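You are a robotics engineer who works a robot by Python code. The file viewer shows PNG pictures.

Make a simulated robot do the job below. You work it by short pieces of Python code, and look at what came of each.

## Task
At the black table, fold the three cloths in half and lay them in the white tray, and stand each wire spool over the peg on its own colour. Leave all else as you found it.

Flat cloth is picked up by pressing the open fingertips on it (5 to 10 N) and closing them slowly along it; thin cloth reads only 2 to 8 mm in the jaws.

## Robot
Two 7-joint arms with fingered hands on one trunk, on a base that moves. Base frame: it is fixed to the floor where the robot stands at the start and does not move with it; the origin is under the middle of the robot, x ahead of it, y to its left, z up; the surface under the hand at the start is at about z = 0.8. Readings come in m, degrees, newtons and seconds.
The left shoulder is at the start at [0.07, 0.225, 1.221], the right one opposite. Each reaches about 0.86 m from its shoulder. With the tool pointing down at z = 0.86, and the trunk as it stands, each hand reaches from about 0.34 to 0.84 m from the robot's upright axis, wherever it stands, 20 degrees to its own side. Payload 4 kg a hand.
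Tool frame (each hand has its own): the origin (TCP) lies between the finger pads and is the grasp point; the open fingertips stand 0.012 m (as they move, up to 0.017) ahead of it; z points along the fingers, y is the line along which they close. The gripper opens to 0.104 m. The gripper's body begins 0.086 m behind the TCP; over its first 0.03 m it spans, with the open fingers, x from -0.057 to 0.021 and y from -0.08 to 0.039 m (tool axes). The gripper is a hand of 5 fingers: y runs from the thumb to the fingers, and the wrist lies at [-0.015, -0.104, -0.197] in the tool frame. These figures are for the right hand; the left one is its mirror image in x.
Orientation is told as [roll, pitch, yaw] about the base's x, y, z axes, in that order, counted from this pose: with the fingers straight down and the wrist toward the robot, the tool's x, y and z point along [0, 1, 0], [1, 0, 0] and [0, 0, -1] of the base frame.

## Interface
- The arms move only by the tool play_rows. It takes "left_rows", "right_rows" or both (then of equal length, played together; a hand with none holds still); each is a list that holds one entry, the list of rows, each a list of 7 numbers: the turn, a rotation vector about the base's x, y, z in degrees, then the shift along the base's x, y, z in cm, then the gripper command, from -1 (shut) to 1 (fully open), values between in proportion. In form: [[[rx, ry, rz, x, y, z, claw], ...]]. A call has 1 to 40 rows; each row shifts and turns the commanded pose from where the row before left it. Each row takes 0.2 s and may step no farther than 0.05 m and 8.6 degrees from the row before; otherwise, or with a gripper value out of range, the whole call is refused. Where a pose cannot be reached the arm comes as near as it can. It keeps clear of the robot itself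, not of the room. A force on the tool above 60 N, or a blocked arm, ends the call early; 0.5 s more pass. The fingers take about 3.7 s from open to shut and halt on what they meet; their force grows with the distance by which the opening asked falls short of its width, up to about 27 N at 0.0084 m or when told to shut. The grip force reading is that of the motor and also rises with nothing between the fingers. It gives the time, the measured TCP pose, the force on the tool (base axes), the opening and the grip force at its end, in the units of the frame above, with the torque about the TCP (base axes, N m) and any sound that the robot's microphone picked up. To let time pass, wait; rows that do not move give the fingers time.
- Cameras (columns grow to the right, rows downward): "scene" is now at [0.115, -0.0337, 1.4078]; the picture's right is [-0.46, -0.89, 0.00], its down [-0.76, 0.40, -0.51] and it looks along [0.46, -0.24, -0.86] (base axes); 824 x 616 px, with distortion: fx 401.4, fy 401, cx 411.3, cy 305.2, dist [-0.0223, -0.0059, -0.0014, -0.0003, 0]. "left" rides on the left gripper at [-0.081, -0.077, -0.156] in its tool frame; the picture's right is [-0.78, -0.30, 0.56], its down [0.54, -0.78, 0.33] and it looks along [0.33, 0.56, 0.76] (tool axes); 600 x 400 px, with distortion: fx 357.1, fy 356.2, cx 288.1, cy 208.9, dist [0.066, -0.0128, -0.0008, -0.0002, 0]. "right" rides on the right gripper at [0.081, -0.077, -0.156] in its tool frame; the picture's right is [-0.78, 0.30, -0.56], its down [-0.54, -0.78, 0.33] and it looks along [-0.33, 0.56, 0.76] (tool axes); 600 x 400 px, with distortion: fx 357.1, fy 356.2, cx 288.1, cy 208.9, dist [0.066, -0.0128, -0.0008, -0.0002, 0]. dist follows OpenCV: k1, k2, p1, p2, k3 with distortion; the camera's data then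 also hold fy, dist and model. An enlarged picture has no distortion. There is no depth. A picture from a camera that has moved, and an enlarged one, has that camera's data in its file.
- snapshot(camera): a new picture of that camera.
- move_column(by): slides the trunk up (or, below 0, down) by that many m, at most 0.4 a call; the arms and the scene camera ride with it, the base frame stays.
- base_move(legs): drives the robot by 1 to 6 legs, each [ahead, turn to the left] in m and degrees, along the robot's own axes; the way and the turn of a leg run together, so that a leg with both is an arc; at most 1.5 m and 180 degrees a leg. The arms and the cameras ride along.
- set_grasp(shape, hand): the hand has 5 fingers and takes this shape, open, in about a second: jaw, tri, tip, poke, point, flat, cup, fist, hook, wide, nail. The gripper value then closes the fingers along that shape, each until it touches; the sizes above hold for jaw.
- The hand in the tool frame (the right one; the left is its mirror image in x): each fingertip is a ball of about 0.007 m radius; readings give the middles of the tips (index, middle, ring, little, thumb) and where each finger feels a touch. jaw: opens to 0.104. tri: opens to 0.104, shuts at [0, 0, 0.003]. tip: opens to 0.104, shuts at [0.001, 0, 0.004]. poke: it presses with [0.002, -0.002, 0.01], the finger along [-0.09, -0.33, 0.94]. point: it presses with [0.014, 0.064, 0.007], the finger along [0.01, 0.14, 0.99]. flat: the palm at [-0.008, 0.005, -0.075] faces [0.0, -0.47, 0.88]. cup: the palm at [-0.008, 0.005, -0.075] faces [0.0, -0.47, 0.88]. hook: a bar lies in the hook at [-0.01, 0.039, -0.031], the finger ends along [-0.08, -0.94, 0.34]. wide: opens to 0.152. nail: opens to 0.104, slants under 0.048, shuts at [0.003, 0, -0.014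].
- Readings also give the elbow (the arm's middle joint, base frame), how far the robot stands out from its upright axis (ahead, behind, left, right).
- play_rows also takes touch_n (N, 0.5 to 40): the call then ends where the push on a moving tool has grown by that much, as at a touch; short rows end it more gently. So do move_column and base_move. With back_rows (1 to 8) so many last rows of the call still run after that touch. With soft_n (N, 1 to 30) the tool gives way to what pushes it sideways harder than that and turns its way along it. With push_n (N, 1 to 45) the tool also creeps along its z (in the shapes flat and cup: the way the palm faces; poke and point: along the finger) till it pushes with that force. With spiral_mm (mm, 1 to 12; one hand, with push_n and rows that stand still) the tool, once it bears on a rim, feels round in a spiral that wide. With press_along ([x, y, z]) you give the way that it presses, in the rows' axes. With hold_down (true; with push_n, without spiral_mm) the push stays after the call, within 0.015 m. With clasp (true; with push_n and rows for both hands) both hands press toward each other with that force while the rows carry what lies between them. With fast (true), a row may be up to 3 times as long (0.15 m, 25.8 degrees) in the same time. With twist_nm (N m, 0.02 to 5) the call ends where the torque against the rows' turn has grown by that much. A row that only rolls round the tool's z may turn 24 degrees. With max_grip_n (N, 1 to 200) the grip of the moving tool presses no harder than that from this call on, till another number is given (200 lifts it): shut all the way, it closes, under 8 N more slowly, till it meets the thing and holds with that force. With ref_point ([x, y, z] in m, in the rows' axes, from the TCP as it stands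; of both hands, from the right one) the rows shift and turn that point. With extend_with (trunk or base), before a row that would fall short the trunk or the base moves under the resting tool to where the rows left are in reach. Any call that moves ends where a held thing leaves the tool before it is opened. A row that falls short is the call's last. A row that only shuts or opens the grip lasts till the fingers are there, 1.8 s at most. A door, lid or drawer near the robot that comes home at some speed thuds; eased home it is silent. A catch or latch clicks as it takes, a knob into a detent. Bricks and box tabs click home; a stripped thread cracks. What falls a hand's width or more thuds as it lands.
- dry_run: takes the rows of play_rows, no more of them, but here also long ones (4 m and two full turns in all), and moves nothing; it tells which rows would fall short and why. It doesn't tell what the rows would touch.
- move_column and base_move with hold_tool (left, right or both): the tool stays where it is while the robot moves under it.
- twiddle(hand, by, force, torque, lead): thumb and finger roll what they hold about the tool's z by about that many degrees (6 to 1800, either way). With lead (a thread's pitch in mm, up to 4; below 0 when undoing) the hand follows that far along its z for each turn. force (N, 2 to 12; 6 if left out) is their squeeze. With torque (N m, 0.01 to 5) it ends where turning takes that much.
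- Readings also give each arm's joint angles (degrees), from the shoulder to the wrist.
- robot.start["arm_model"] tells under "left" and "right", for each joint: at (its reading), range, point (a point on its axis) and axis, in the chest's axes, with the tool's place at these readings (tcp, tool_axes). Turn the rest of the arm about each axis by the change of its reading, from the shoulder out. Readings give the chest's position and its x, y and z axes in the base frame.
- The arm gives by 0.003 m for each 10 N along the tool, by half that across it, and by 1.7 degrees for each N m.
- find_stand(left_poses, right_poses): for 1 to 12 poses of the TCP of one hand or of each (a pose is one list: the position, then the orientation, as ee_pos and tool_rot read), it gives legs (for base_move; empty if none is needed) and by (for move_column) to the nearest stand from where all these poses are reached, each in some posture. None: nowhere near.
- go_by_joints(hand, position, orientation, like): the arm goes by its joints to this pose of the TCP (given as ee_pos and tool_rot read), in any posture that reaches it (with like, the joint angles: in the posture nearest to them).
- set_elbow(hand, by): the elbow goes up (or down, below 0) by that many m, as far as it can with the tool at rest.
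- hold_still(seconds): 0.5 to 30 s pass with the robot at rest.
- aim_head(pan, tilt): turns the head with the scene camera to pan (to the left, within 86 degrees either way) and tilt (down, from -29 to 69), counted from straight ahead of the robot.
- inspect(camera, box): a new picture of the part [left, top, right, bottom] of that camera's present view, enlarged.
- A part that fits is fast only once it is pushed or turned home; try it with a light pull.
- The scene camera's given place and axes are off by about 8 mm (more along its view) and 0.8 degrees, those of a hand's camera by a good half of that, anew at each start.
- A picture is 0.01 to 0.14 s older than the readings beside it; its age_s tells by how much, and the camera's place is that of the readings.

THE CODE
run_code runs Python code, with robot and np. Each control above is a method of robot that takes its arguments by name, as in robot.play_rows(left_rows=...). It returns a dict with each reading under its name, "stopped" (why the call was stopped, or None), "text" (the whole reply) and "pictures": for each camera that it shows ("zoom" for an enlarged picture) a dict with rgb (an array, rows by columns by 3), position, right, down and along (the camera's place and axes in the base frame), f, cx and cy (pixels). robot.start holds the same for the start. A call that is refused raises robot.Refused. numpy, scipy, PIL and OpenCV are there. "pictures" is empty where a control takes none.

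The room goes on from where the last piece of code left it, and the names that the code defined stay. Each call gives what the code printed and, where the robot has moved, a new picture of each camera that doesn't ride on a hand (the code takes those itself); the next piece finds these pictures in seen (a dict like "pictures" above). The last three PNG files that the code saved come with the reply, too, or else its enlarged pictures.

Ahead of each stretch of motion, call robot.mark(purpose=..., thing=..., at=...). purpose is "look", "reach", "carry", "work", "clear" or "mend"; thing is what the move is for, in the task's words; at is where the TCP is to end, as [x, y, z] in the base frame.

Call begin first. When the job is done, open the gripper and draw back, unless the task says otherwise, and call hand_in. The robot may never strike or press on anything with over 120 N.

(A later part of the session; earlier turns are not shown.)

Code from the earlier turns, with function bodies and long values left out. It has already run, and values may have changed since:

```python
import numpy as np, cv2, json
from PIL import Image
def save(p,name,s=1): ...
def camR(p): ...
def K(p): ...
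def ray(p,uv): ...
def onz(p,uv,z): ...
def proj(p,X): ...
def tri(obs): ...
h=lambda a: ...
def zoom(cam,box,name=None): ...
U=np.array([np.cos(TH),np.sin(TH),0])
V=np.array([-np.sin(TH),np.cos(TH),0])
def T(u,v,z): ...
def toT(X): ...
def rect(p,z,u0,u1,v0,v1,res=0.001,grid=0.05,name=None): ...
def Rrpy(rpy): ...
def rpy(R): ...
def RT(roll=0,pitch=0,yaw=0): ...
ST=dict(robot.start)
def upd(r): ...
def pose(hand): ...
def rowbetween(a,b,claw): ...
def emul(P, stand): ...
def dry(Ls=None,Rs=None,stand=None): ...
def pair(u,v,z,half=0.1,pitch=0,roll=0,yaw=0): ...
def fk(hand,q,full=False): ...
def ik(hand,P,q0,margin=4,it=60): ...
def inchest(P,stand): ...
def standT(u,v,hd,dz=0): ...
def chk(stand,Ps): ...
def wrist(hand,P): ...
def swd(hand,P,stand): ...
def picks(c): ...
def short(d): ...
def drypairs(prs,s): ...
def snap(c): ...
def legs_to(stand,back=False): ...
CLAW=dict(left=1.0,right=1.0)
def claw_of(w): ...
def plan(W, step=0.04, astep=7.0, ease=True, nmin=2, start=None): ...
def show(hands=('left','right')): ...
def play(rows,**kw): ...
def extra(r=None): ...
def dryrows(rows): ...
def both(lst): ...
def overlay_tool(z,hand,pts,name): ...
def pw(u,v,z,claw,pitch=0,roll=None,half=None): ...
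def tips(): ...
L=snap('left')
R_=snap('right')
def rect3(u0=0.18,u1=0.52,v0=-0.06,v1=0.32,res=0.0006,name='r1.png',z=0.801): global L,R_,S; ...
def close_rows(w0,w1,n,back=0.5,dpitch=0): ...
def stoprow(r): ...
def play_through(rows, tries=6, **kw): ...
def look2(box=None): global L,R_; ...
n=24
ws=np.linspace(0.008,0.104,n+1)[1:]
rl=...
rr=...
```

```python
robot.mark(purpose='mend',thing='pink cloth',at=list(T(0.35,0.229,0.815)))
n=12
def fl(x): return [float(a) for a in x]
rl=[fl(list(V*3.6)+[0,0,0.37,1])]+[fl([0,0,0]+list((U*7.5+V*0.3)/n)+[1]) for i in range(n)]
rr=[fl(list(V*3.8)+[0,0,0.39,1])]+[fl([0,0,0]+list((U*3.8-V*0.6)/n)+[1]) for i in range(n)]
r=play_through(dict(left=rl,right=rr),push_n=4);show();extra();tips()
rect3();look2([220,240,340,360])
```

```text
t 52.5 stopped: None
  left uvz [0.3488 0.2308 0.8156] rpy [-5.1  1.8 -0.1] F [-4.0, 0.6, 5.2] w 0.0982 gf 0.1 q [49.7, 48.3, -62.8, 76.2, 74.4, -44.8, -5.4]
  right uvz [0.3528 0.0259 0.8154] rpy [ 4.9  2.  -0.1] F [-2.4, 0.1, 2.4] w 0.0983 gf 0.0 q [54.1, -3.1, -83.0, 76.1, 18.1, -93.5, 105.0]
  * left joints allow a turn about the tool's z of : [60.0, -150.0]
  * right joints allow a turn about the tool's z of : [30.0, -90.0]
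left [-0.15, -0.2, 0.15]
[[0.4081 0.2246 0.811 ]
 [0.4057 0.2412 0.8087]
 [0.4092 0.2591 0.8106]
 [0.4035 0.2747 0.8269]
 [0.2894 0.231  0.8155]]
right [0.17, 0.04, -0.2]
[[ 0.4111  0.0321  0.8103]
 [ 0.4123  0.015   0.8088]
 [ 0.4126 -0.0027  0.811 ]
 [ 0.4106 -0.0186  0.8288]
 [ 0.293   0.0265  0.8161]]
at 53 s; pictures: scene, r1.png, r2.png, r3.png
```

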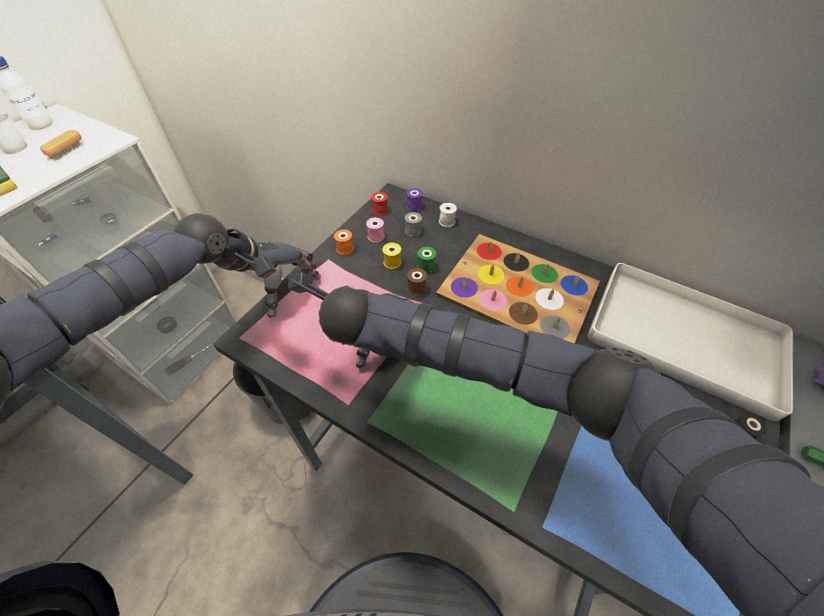

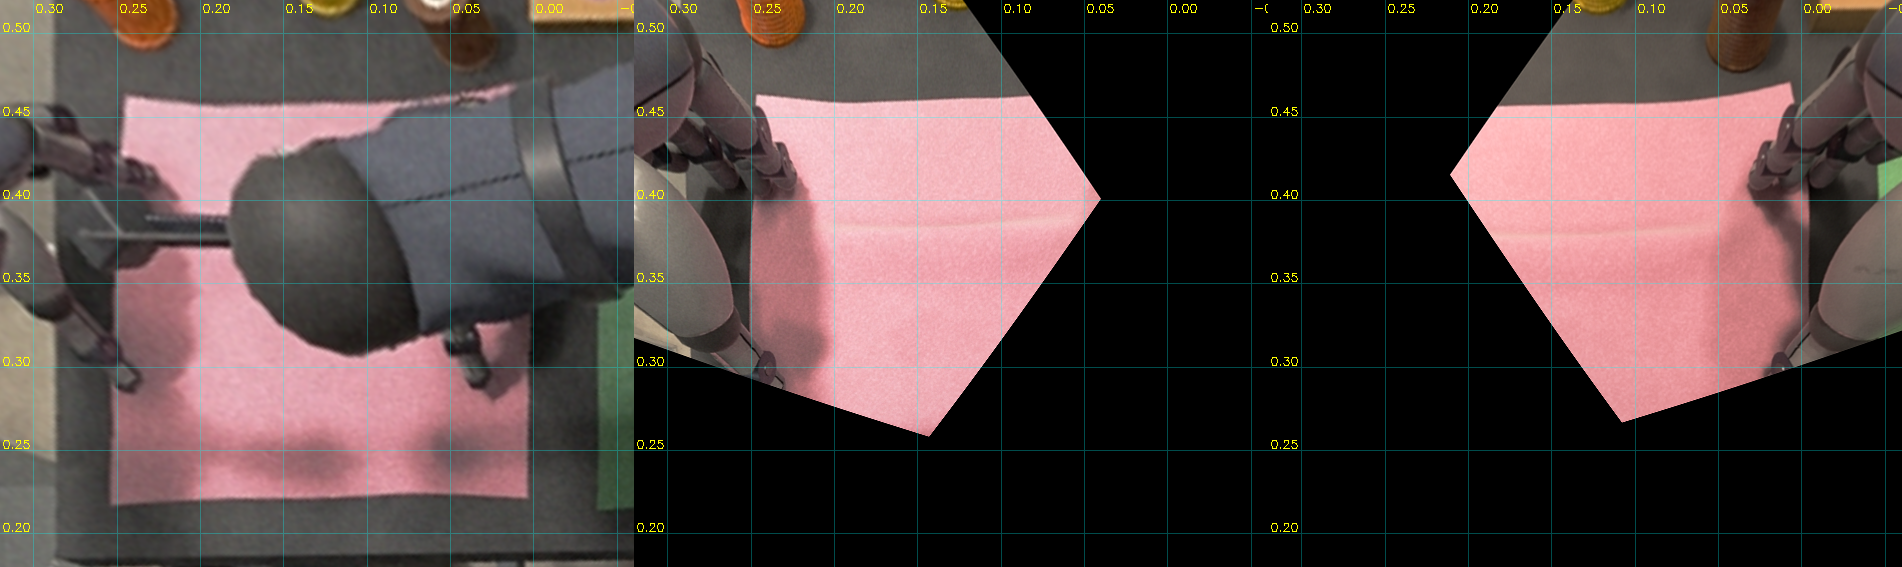

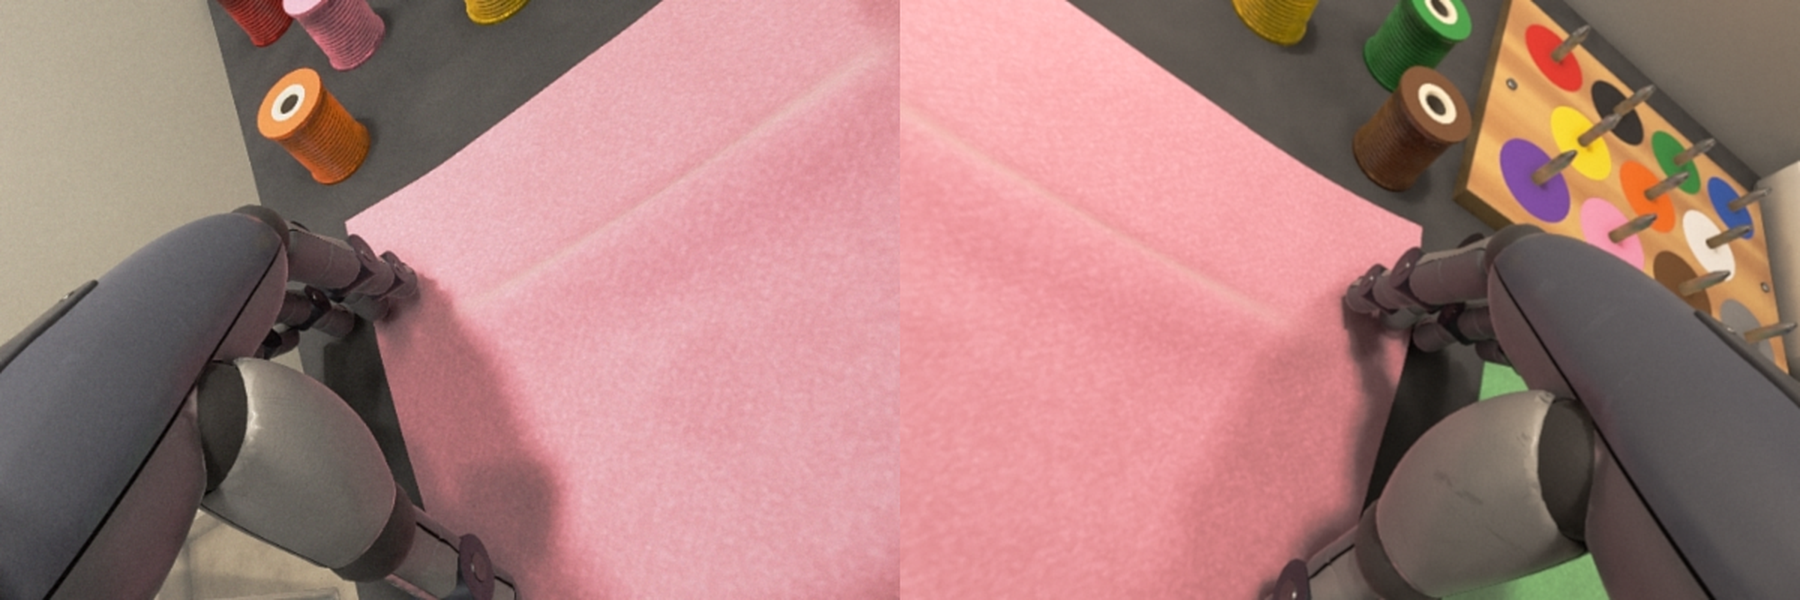

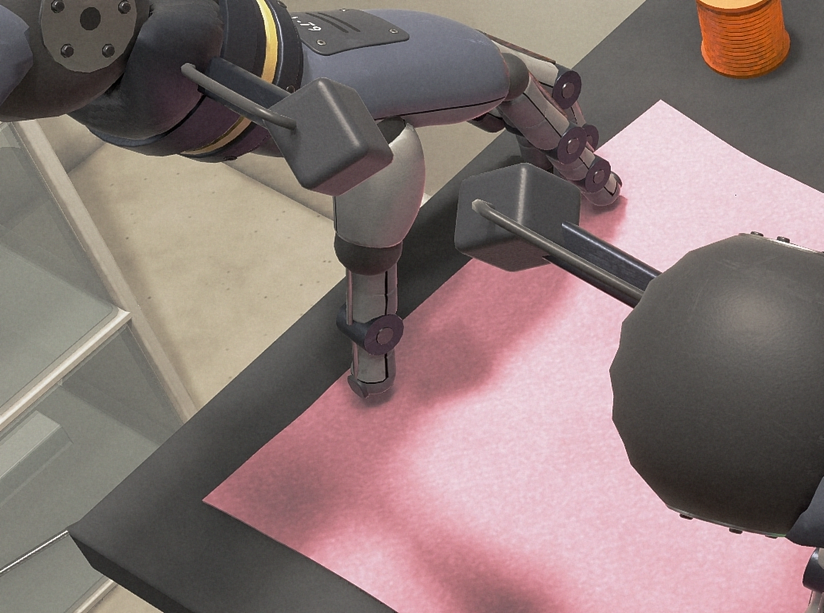

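```python
W0=0.055
robot.mark(purpose='reach',thing='pink cloth',at=list(T(0.340,0.225,0.815)))
c=claw_of(W0)
Wl=[(pose('left')[0]+[0,0,0.012],RT(-5,1,0),0.9),(T(0.342,0.226,0.828),RT(-5,-1.4,0),c),(T(0.340,0.2255,0.817),RT(-5,-1.4,0),c)]
Wr=[(pose('right')[0]+[0,0,0.012],RT(5,1,0),0.9),(T(0.347,0.027,0.828),RT(5,-1.4,0),c),(T(0.3455,0.027,0.817),RT(5,-1.4,0),c)]
rows=plan(dict(left=Wl[:2],right=Wr[:2]),step=0.004)
for k in rows: rows[k]+=[[0,0,0,0,0,0,c]]
play(rows)
play(plan(dict(left=Wl[2:],right=Wr[2:]),step=0.006,ease=False));show();tips()
robot.mark(purpose='work',thing='pink cloth',at=list(T(0.315,0.225,0.812)))
rows=[[0,0,0,0,0,0,c]]*3+close_rows(W0,0.022,10,back=0.5,dpitch=-0.2)
r=play_through(dict(left=rows,right=rows),push_n=4.5);show();extra();tips()
rect3();look2([240,250,340,340])
```

```text
t 56.1 stopped: None
  left uvz [0.34   0.2249 0.8173] rpy [-4.9 -1.7 -0.2] F [-0.4, -0.3, 0.2] w 0.0553 gf 0.0 q [46.6, 51.5, -61.9, 81.5, 72.9, -40.4, -3.4]
  right uvz [0.3454 0.0267 0.817 ] rpy [ 4.8 -1.7  0.3] F [1.4, -0.4, 1.4] w 0.055 gf 0.1 q [56.1, -3.9, -88.2, 77.5, 17.9, -95.0, 109.3]
left [0.02, -0.01, 0.26]
[[0.375  0.2184 0.8149]
 [0.3751 0.2344 0.813 ]
 [0.3754 0.2535 0.8159]
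 [0.3763 0.2684 0.8273]
 [0.3054 0.2245 0.8133]]
right [0.22, 0.29, 0.06]
[[ 0.3803  0.033   0.8146]
 [ 0.3803  0.0167  0.8132]
 [ 0.3809 -0.0016  0.8163]
 [ 0.3831 -0.0156  0.8271]
 [ 0.3105  0.0265  0.8126]]
stop stopped in row 13 (left hand): the held  0.0199 0.0211
t 59.3 stopped: stopped in row 13 (left hand): the held thing left the tool; the commanded pose is now the measured one
  left uvz [0.3268 0.2248 0.8126] rpy [-4.9 -2.1 -0.1] F [-0.5, -0.4, 2.8] w 0.0199 gf 0.0 q [44.6, 53.4, -61.5, 83.4, 73.0, -38.7, -3.5]
  right uvz [0.3314 0.027  0.8128] rpy [ 4.9 -1.9  0.1] F [1.6, 0.0, 4.2] w 0.0211 gf 0.1 q [54.8, -4.9, -88.8, 77.7, 16.7, -96.1, 110.5]
  * left joints allow a turn about the tool's z of : [80.0, -180.0]
  * right joints allow a turn about the tool's z of : [30.0, -100.0]
  * stopped in row 13 (left hand) : the held thing left the tool; the commanded pose is now the measured one
left [0.03, -0.15, 0.25]
[[0.3446 0.2179 0.8103]
 [0.3428 0.2355 0.809 ]
 [0.3443 0.2526 0.8102]
 [0.3477 0.2689 0.821 ]
 [0.3113 0.2245 0.8103]]
right [0.24, 0.2, -0.02]
[[ 0.3494  0.0329  0.8103]
 [ 0.3491  0.0159  0.808 ]
 [ 0.3496 -0.0012  0.8115]
 [ 0.3517 -0.0172  0.8215]
 [ 0.3157  0.0267  0.8104]]
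at 60 s; pictures: scene, r1.png, r2.png, r3.png
```

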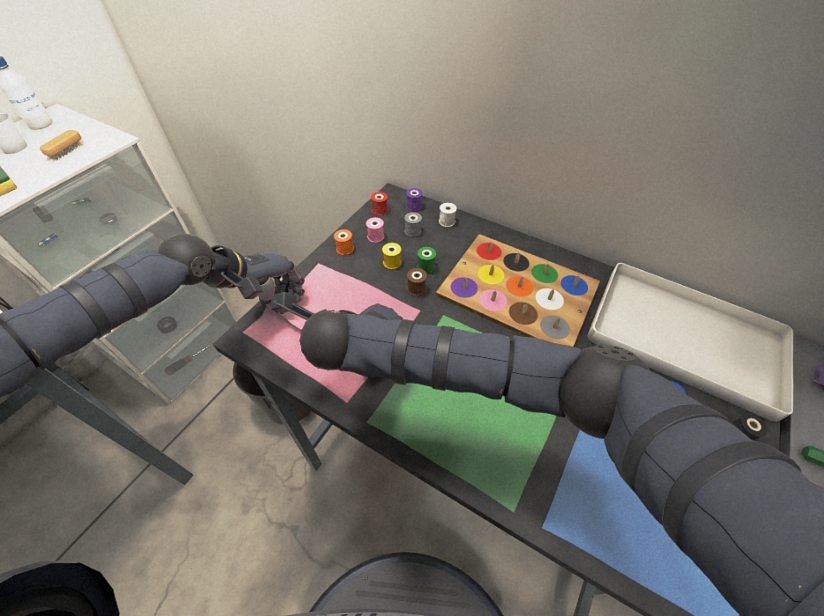

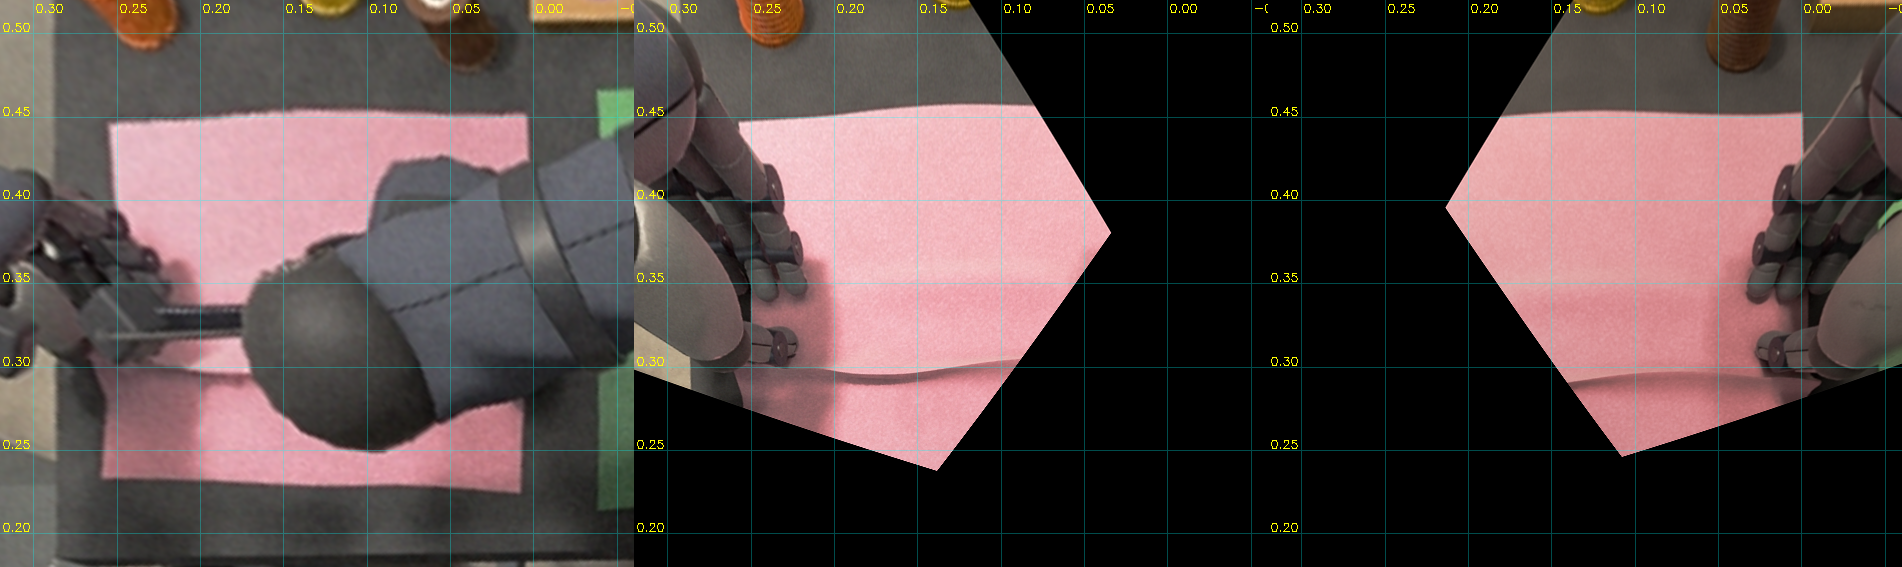

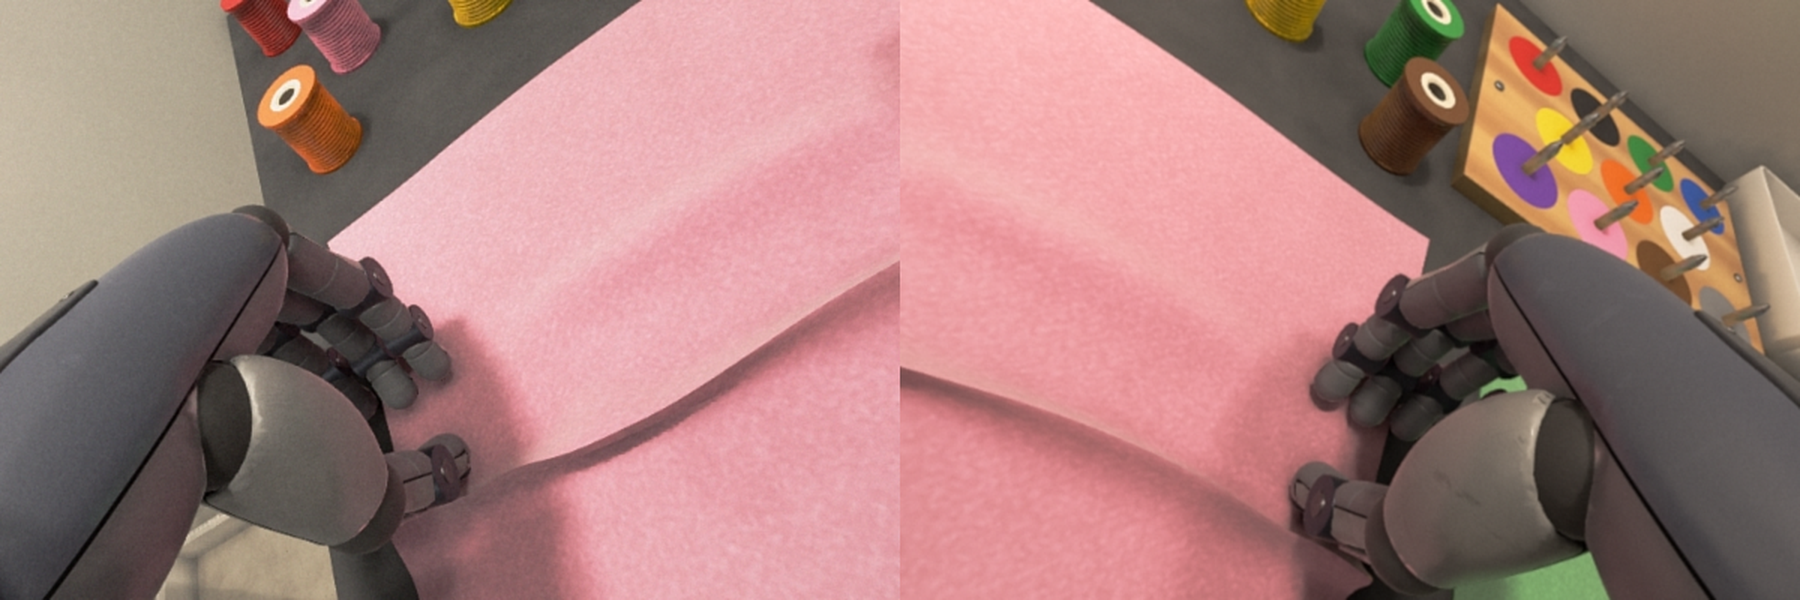

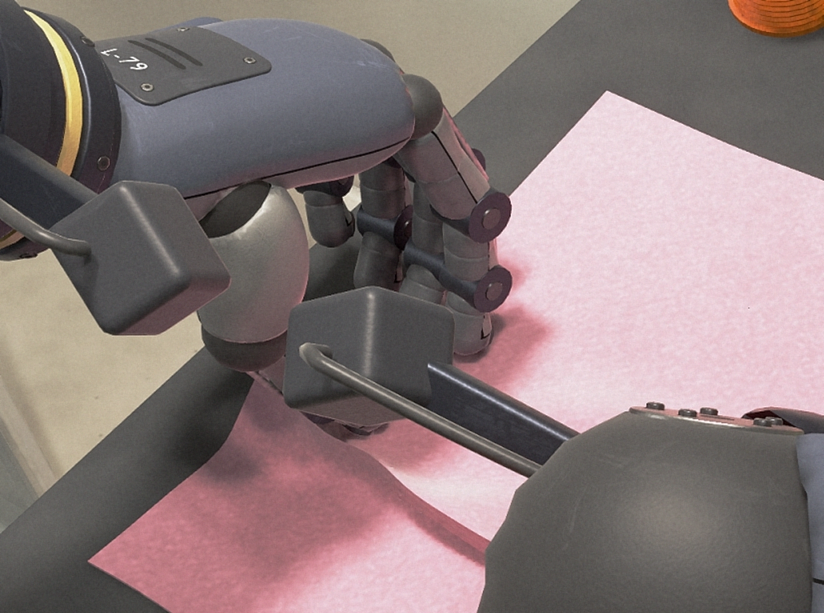

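```python
za=zoom('scene',[240,290,300,340],'a.png')
zb=zoom('scene',[330,345,400,410],'b.png')
zc=zoom('left',[200,250,420,400],'c.png')
def onv(p,uv,v):
    o,d=ray(p,uv);return toT(o+d*(v-o@V)/(d@V))
```

```text
at 60 s; pictures: a.png, b.png, c.png
```

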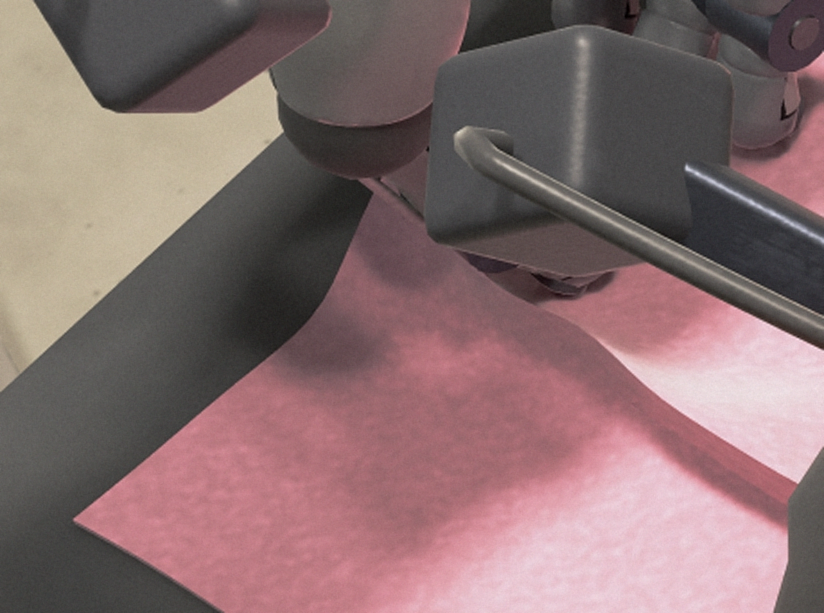

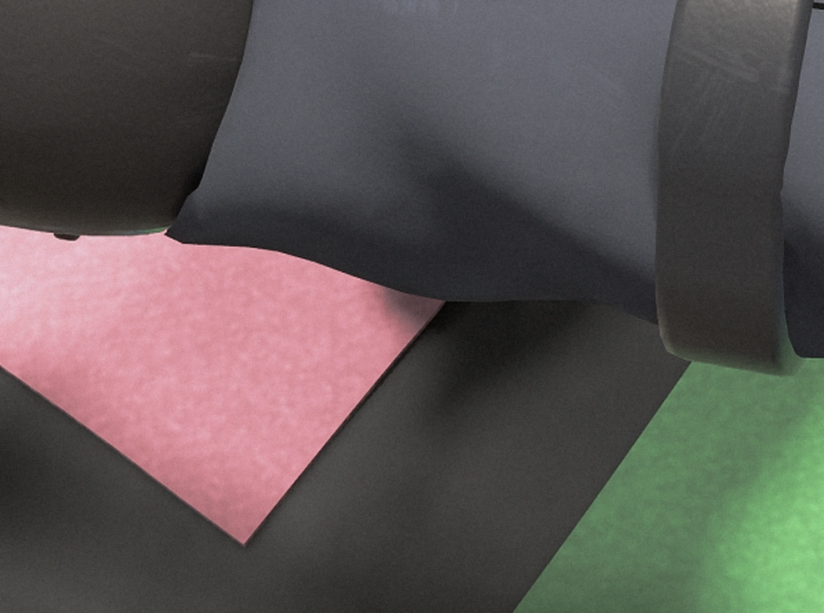

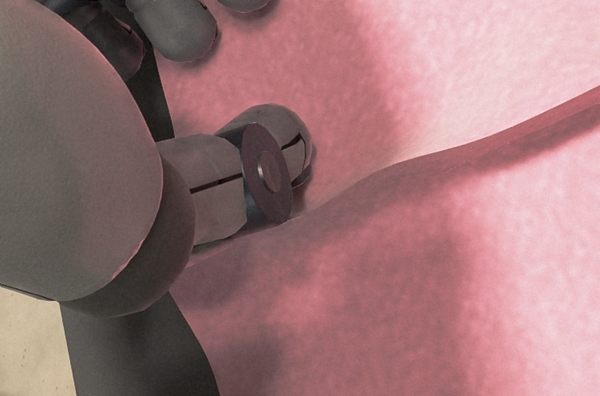

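```python
c0=toT(onz(za,(75,520),0.802));print(c0)
for q in[(75,520),(200,412),(280,348),(310,320),(330,288),(350,240),(372,192)]: print(q,onv(za,q,c0[1]-0.002))
# crest: scene vs left camera
for q in[(560,315),(660,395),(790,480)]:
    o,d=ray(za,q);best=None
    for z in np.arange(0.80,0.84,0.002):
        X=o+d*(z-o[2])/d[2];uv=proj(zc,X)[0]
        cr=np.interp(uv[0],[190,300,400,480,600],[262,218,165,140,86])
        if best is None or abs(uv[1]-cr)<best[0]: best=(abs(uv[1]-cr),toT(X),uv)
    print(q,best)
```

```text
[0.2326 0.2568 0.802 ]
(75, 520) [0.2318 0.2548 0.8045]
(200, 412) [0.2567 0.2548 0.8028]
(280, 348) [0.2728 0.2548 0.8008]
(310, 320) [0.2793 0.2548 0.8008]
(330, 288) [0.2846 0.2548 0.8031]
(350, 240) [0.291  0.2548 0.8083]
(372, 192) [0.2978 0.2548 0.8132]
(560, 315) (np.float64(0.04785596178419382), array([0.291 , 0.2052, 0.824 ]), array([371.6354, 179.9854]))
(660, 395) (np.float64(1.219743170618301), array([0.2977, 0.1989, 0.8   ]), array([440.2064, 153.6553]))
(790, 480) (np.float64(0.09054391110215931), array([0.2938, 0.1671, 0.806 ]), array([604.9482,  85.9095]))
at 60 s; pictures: none, as the robot has not moved
```

```python
c=claw_of(W0);CLAW.update(left=claw_of(0.022),right=claw_of(0.022))
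robot.mark(purpose='mend',thing='pink cloth',at=list(T(0.3695,0.2255,0.815)))
Wl=[(pose('left')[0]+[0,0,0.010]+U*0.003,RT(-5,-1.5,0),claw_of(0.024)),(T(0.366,0.2255,0.824),RT(-5,-1.2,0),c),(T(0.3695,0.2255,0.817),RT(-5,-1.2,0),c)]
Wr=[(pose('right')[0]+[0,0,0.010]+U*0.003,RT(5,-1.5,0),claw_of(0.024)),(T(0.372,0.027,0.824),RT(5,-1.2,0),c),(T(0.3755,0.027,0.817),RT(5,-1.2,0),c)]
play(plan(dict(left=Wl,right=Wr),step=0.006));show();tips()
robot.mark(purpose='work',thing='pink cloth',at=list(T(0.355,0.225,0.812)))
rows=[[0,0,0,0,0,0,c]]*3+close_rows(W0,0.038,5,back=0.5,dpitch=-0.1)
r=play_through(dict(left=rows,right=rows),push_n=4.5);show();extra();tips()
rect3();look2([240,240,350,340])
```

```text
t 62.3 stopped: None
  left uvz [0.3703 0.2259 0.8155] rpy [-4.9 -1.3 -0.1] F [0.6, -0.5, 0.2] w 0.0539 gf 0.0 q [49.1, 46.0, -61.4, 74.7, 73.1, -42.3, -5.9]
  right uvz [0.3752 0.0275 0.8152] rpy [ 5.  -1.1  0.2] F [-0.4, 0.2, 0.9] w 0.0539 gf 0.0 q [56.4, -2.6, -85.8, 74.4, 18.1, -91.3, 106.0]
left [0.12, 0.1, 0.2]
[[0.4037 0.2196 0.8133]
 [0.4058 0.2367 0.8118]
 [0.4056 0.2543 0.814 ]
 [0.4074 0.2701 0.8246]
 [0.335  0.2262 0.8112]]
right [0.16, 0.08, 0.17]
[[ 0.4097  0.0342  0.8128]
 [ 0.4107  0.0173  0.8112]
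 [ 0.4103  0.0001  0.8122]
 [ 0.4128 -0.0155  0.8242]
 [ 0.3398  0.0271  0.8115]]
stop stopped in row 7 (left hand): the held t 0.0394 0.0379
t 65.1 stopped: None
  left uvz [0.3664 0.2247 0.8122] rpy [-4.8 -1.4 -0.1] F [1.9, 0.1, 3.3] w 0.0325 gf 0.0 q [48.3, 46.4, -61.2, 75.3, 72.8, -41.7, -5.8]
  right uvz [0.3718 0.0274 0.8135] rpy [ 5.1 -1.5  0.1] F [2.2, -0.9, 5.0] w 0.0366 gf 0.1 q [55.9, -2.9, -86.0, 74.3, 17.3, -91.6, 106.4]
  * left joints allow a turn about the tool's z of : [60.0, -150.0]
  * right joints allow a turn about the tool's z of : [30.0, -90.0]
left [0.02, -0.04, 0.23]
[[0.3854 0.2188 0.8115]
 [0.3898 0.2351 0.8093]
 [0.3873 0.2516 0.811 ]
 [0.3886 0.2687 0.8209]
 [0.3552 0.2237 0.8123]]
right [0.12, 0.38, 0.0]
[[ 0.3978  0.0339  0.8109]
 [ 0.3984  0.0168  0.8092]
 [ 0.3993 -0.      0.8113]
 [ 0.4014 -0.0158  0.8226]
 [ 0.3447  0.0276  0.8098]]
at 65 s; pictures: scene, r1.png, r2.png, r3.png
```

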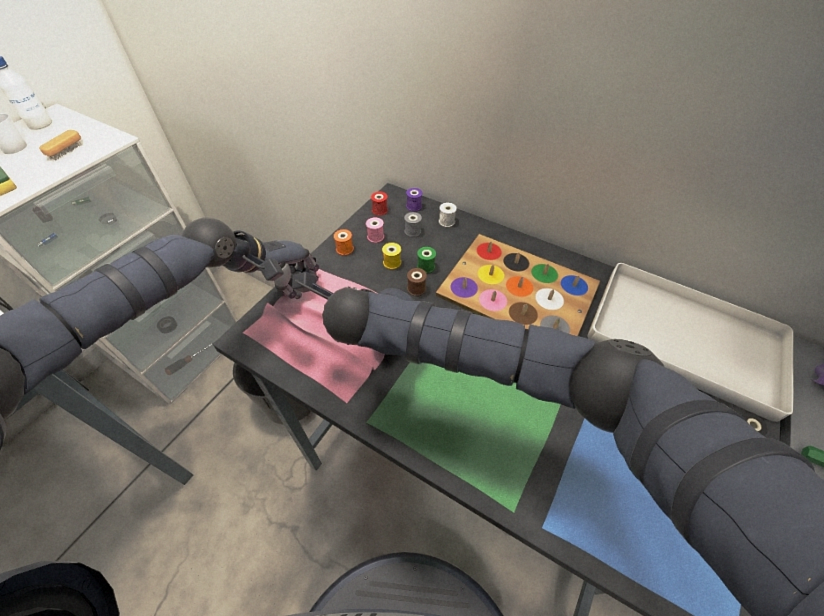

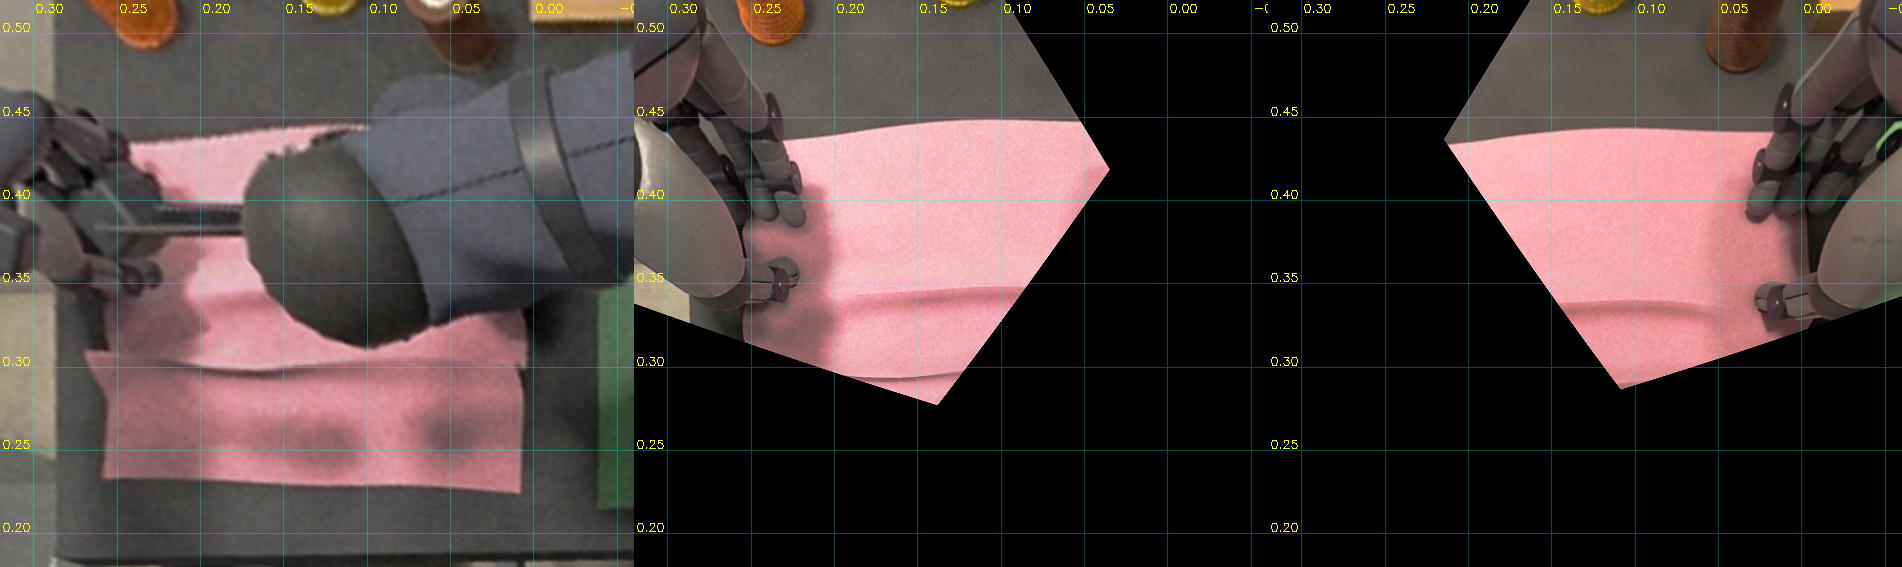

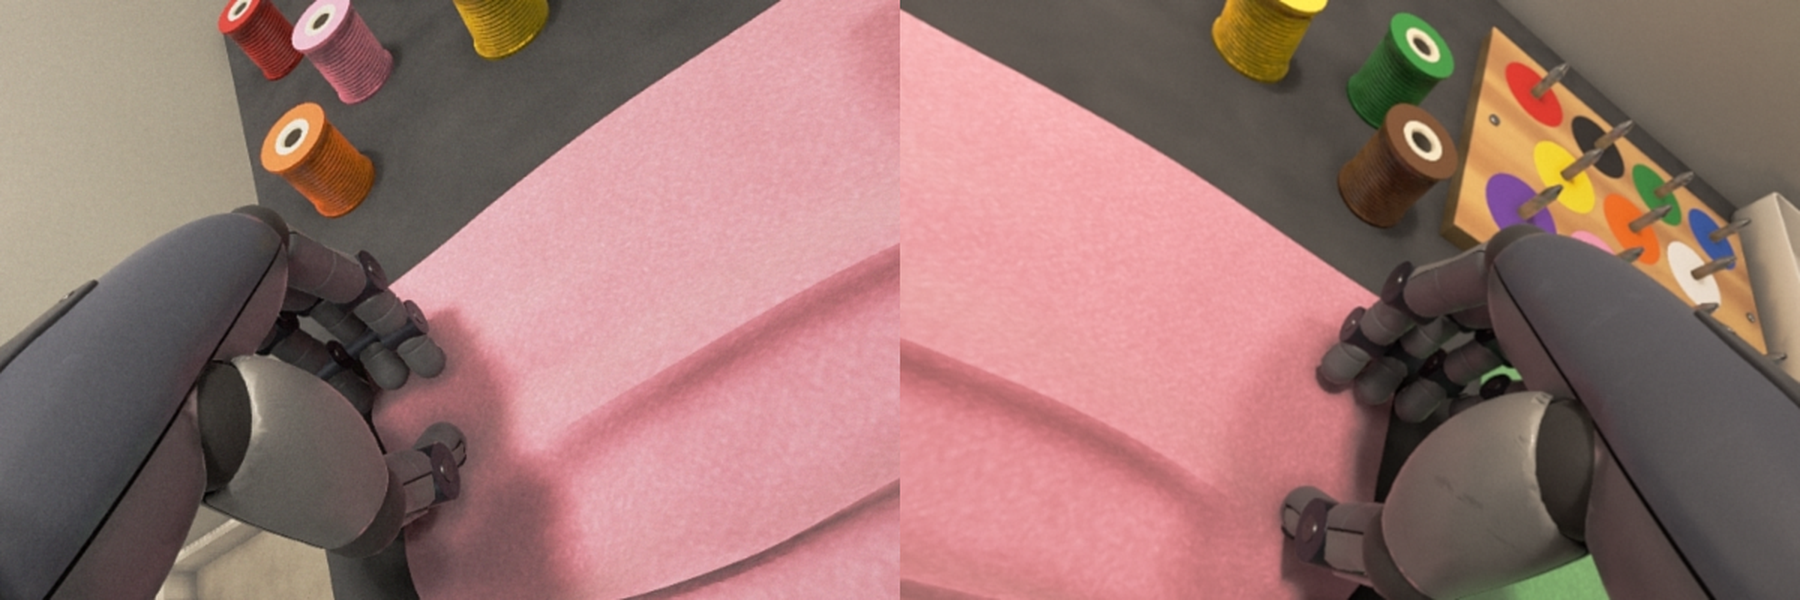

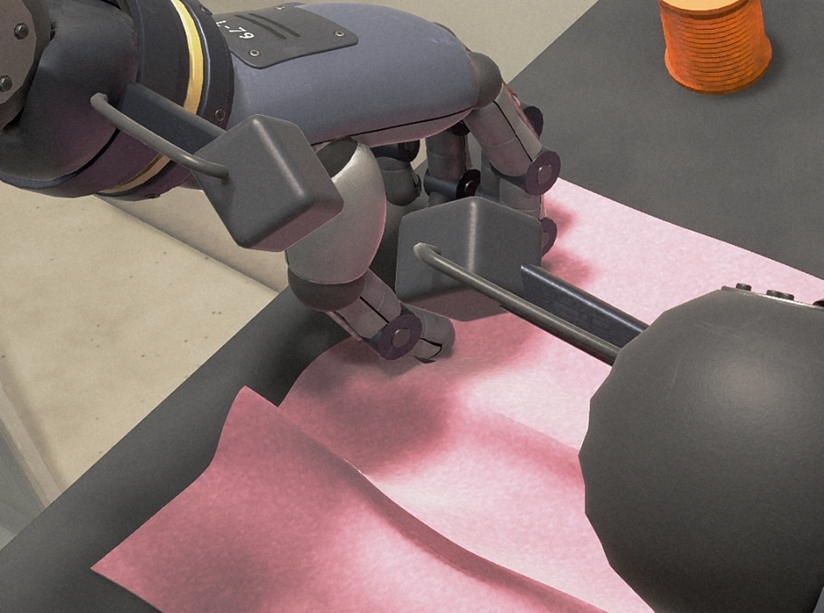

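```python
upd(robot.hold_still(seconds=0.5));tips()
za=zoom('scene',[240,280,310,340],'a.png')
zb=zoom('scene',[335,335,405,405],'b.png')
zc=zoom('right',[150,230,400,400],'c.png')
```

```text
left [0.05, 0.05, 0.28]
[[0.3907 0.2182 0.81  ]
 [0.3905 0.2355 0.8095]
 [0.3923 0.251  0.8116]
 [0.3938 0.2683 0.822 ]
 [0.3423 0.2247 0.8104]]
right [0.1, 0.14, 0.13]
[[ 0.3978  0.0332  0.8107]
 [ 0.3984  0.0161  0.809 ]
 [ 0.3992 -0.0008  0.8111]
 [ 0.4013 -0.0165  0.8224]
 [ 0.344   0.0266  0.8105]]
at 66 s; pictures: scene, a.png, b.png, c.png
```

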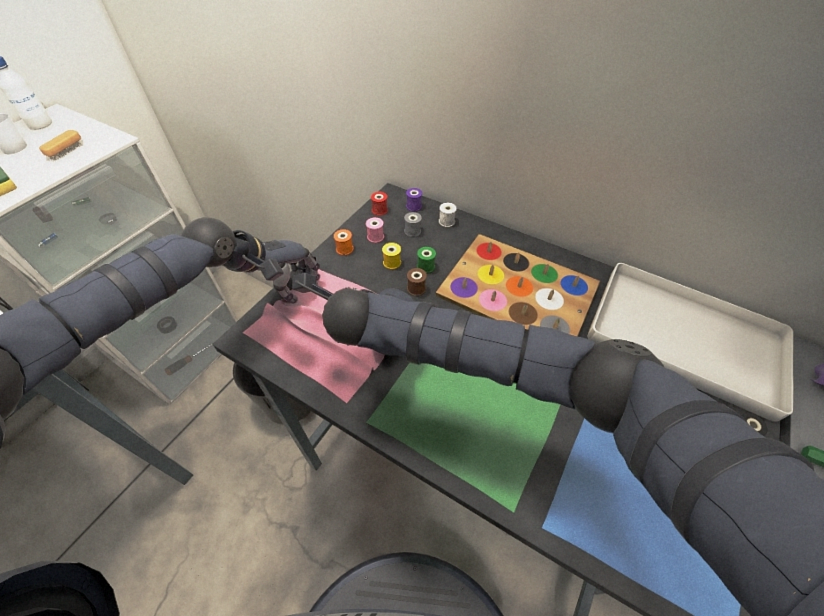

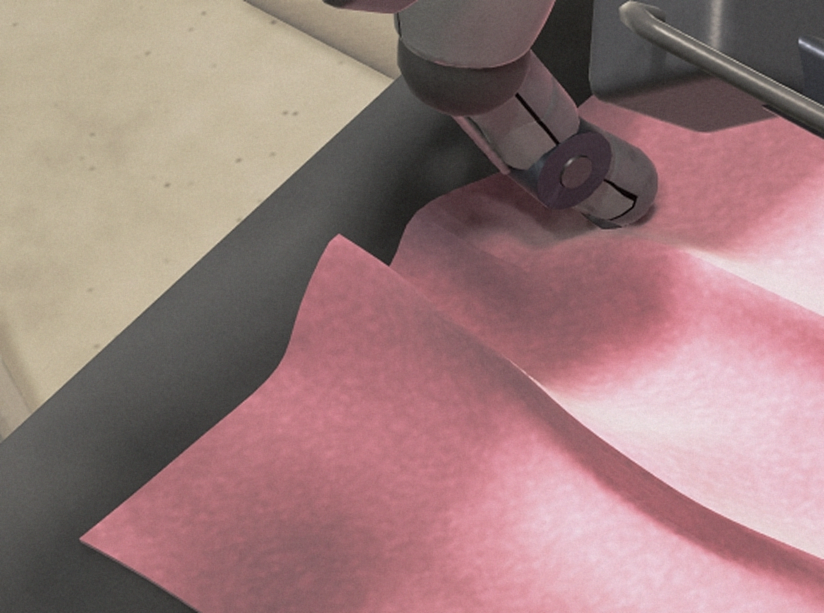

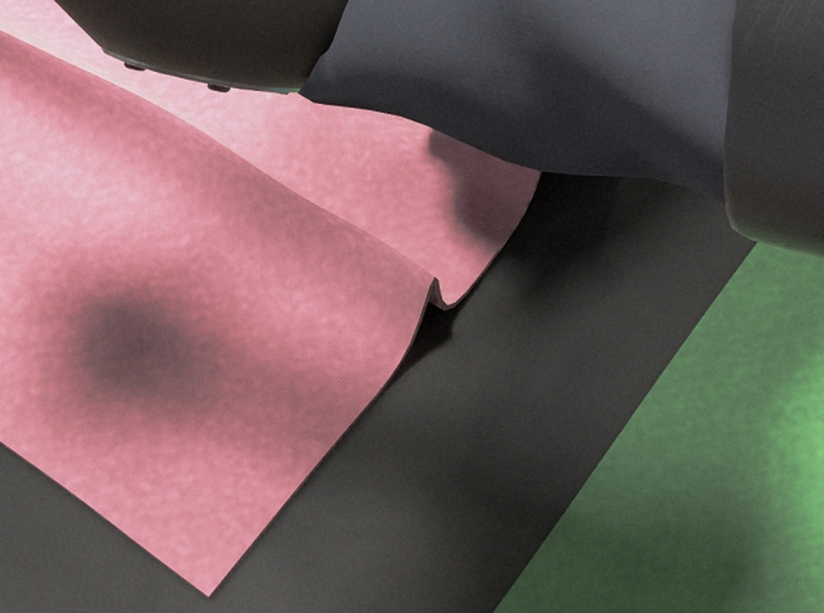

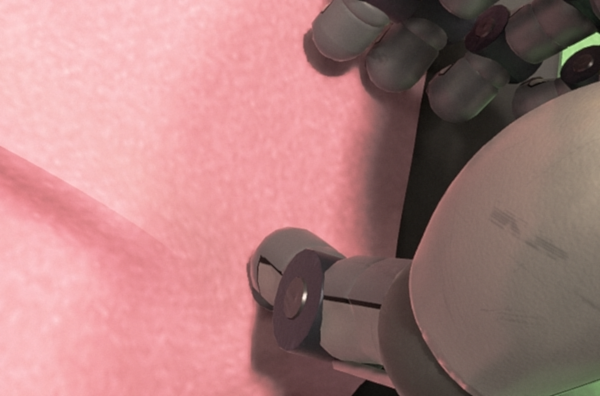

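```python
def prof(z,pts,dv=0):
    c0=toT(onz(z,pts[0],0.802));P=np.array([onv(z,q,c0[1]+dv*i/len(pts)) for i,q in enumerate(pts)])
    s=np.r_[0,np.cumsum(np.linalg.norm(np.diff(P,axis=0),axis=1))]
    print(np.c_[P,s])
prof(za,[(80,539),(265,380),(285,355),(300,305),(325,250),(338,235)],-0.003)
for q in[(390,265),(405,228),(420,208),(450,192),(497,173)]: print(onv(za,q,0.252))
prof(zb,[(210,597),(385,387),(410,345),(436,279),(452,307),(500,250),(527,213),(541,173)],-0.003)
rect3()
```

```text
[[0.2324 0.2559 0.802  0.    ]
 [0.2771 0.2554 0.7994 0.0448]
 [0.2826 0.2549 0.8013 0.0506]
 [0.2893 0.2544 0.8096 0.0614]
 [0.2983 0.2539 0.817  0.0729]
 [0.3017 0.2534 0.8182 0.0766]]
[0.3081 0.252  0.803 ]
[0.314 0.252 0.808]
[0.3186 0.252  0.8093]
[0.3257 0.252  0.8066]
[0.3367 0.252  0.801 ]
[[0.2237 0.0064 0.802  0.    ]
 [0.2785 0.006  0.797  0.055 ]
 [0.287  0.0057 0.8011 0.0645]
 [0.2969 0.0053 0.8128 0.0798]
 [0.2998 0.0049 0.7973 0.0955]
 [0.3161 0.0045 0.7963 0.1117]
 [0.3253 0.0042 0.7979 0.1212]
 [0.3307 0.0038 0.8064 0.1312]]
at 66 s; pictures: r1.png
```

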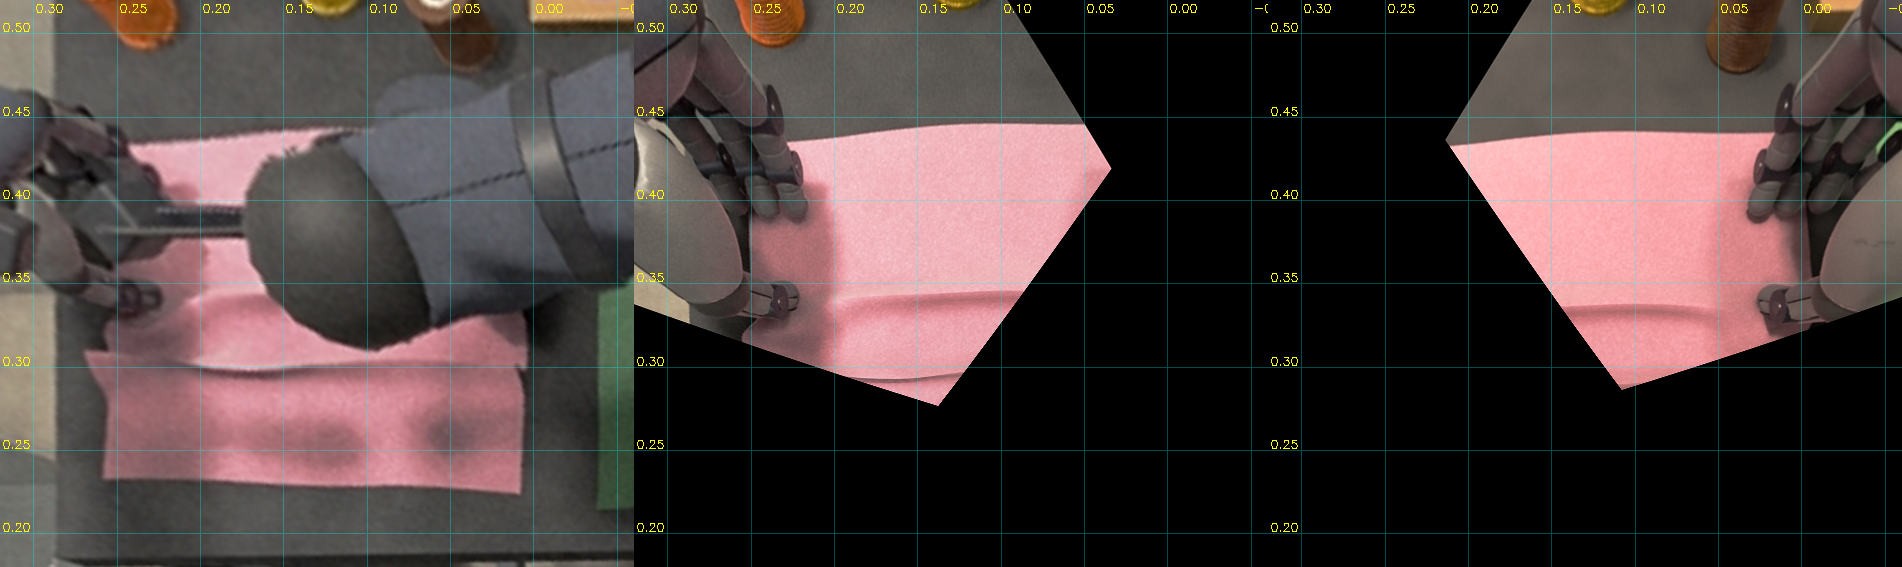

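```python
W1=0.032;c=claw_of(W1);CLAW.update(left=claw_of(0.038),right=claw_of(0.038))
RL=RT(-2,-0.9,-7);RR=RT(2,-0.9,7)
print('wrists',toT(wrist('left',(T(0.3,0.225,0.82),RL))),toT(wrist('right',(T(0.3,0.027,0.82),RR))))
robot.mark(purpose='reach',thing='pink cloth',at=list(T(0.326,0.2245,0.815)))
Wl=[(pose('left')[0]+[0,0,0.014],RT(-4.5,-1.2,-1.5),claw_of(0.038)),(T(0.343,0.2245,0.828),RL,c),(T(0.328,0.2245,0.822),RL,c),(T(0.326,0.2245,0.816),RL,c)]
Wr=[(pose('right')[0]+[0,0,0.014],RT(4.5,-1.2,1.5),claw_of(0.038)),(T(0.348,0.027,0.828),RR,c),(T(0.333,0.027,0.822),RR,c),(T(0.331,0.027,0.816),RR,c)]
play(plan(dict(left=Wl,right=Wr),step=0.007));show();tips()
rect3();look2([240,265,330,340])
```

```text
wrists [0.1964 0.2598 1.0147] [ 0.1964 -0.0078  1.0147]
t 66.5 stopped: stopped in row 1 (left hand): the held thing left the tool; the commanded pose is now the measured one
  left uvz [0.3656 0.225  0.8139] rpy [-4.9 -1.4 -0.1] F [0.3, -0.2, 2.2] w 0.0397 gf 0.0 q [48.3, 46.7, -61.2, 75.7, 72.7, -41.9, -5.5]
  right uvz [0.3708 0.0277 0.8141] rpy [ 5.  -1.3  0.2] F [0.6, -0.7, 1.2] w 0.0366 gf 0.0 q [55.9, -2.9, -85.9, 74.6, 17.4, -91.8, 106.3]
left [-0.02, -0.06, 0.23]
[[0.391  0.2194 0.8116]
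 [0.3929 0.2356 0.8099]
 [0.3922 0.2517 0.8125]
 [0.3942 0.2693 0.823 ]
 [0.3367 0.2245 0.8102]]
right [0.27, 0.33, 0.0]
[[ 0.3968  0.0342  0.8114]
 [ 0.3953  0.0175  0.8095]
 [ 0.3983  0.0003  0.8118]
 [ 0.4005 -0.0154  0.8231]
 [ 0.3444  0.0275  0.8107]]
at 66 s; pictures: scene, r1.png, r2.png, r3.png
```

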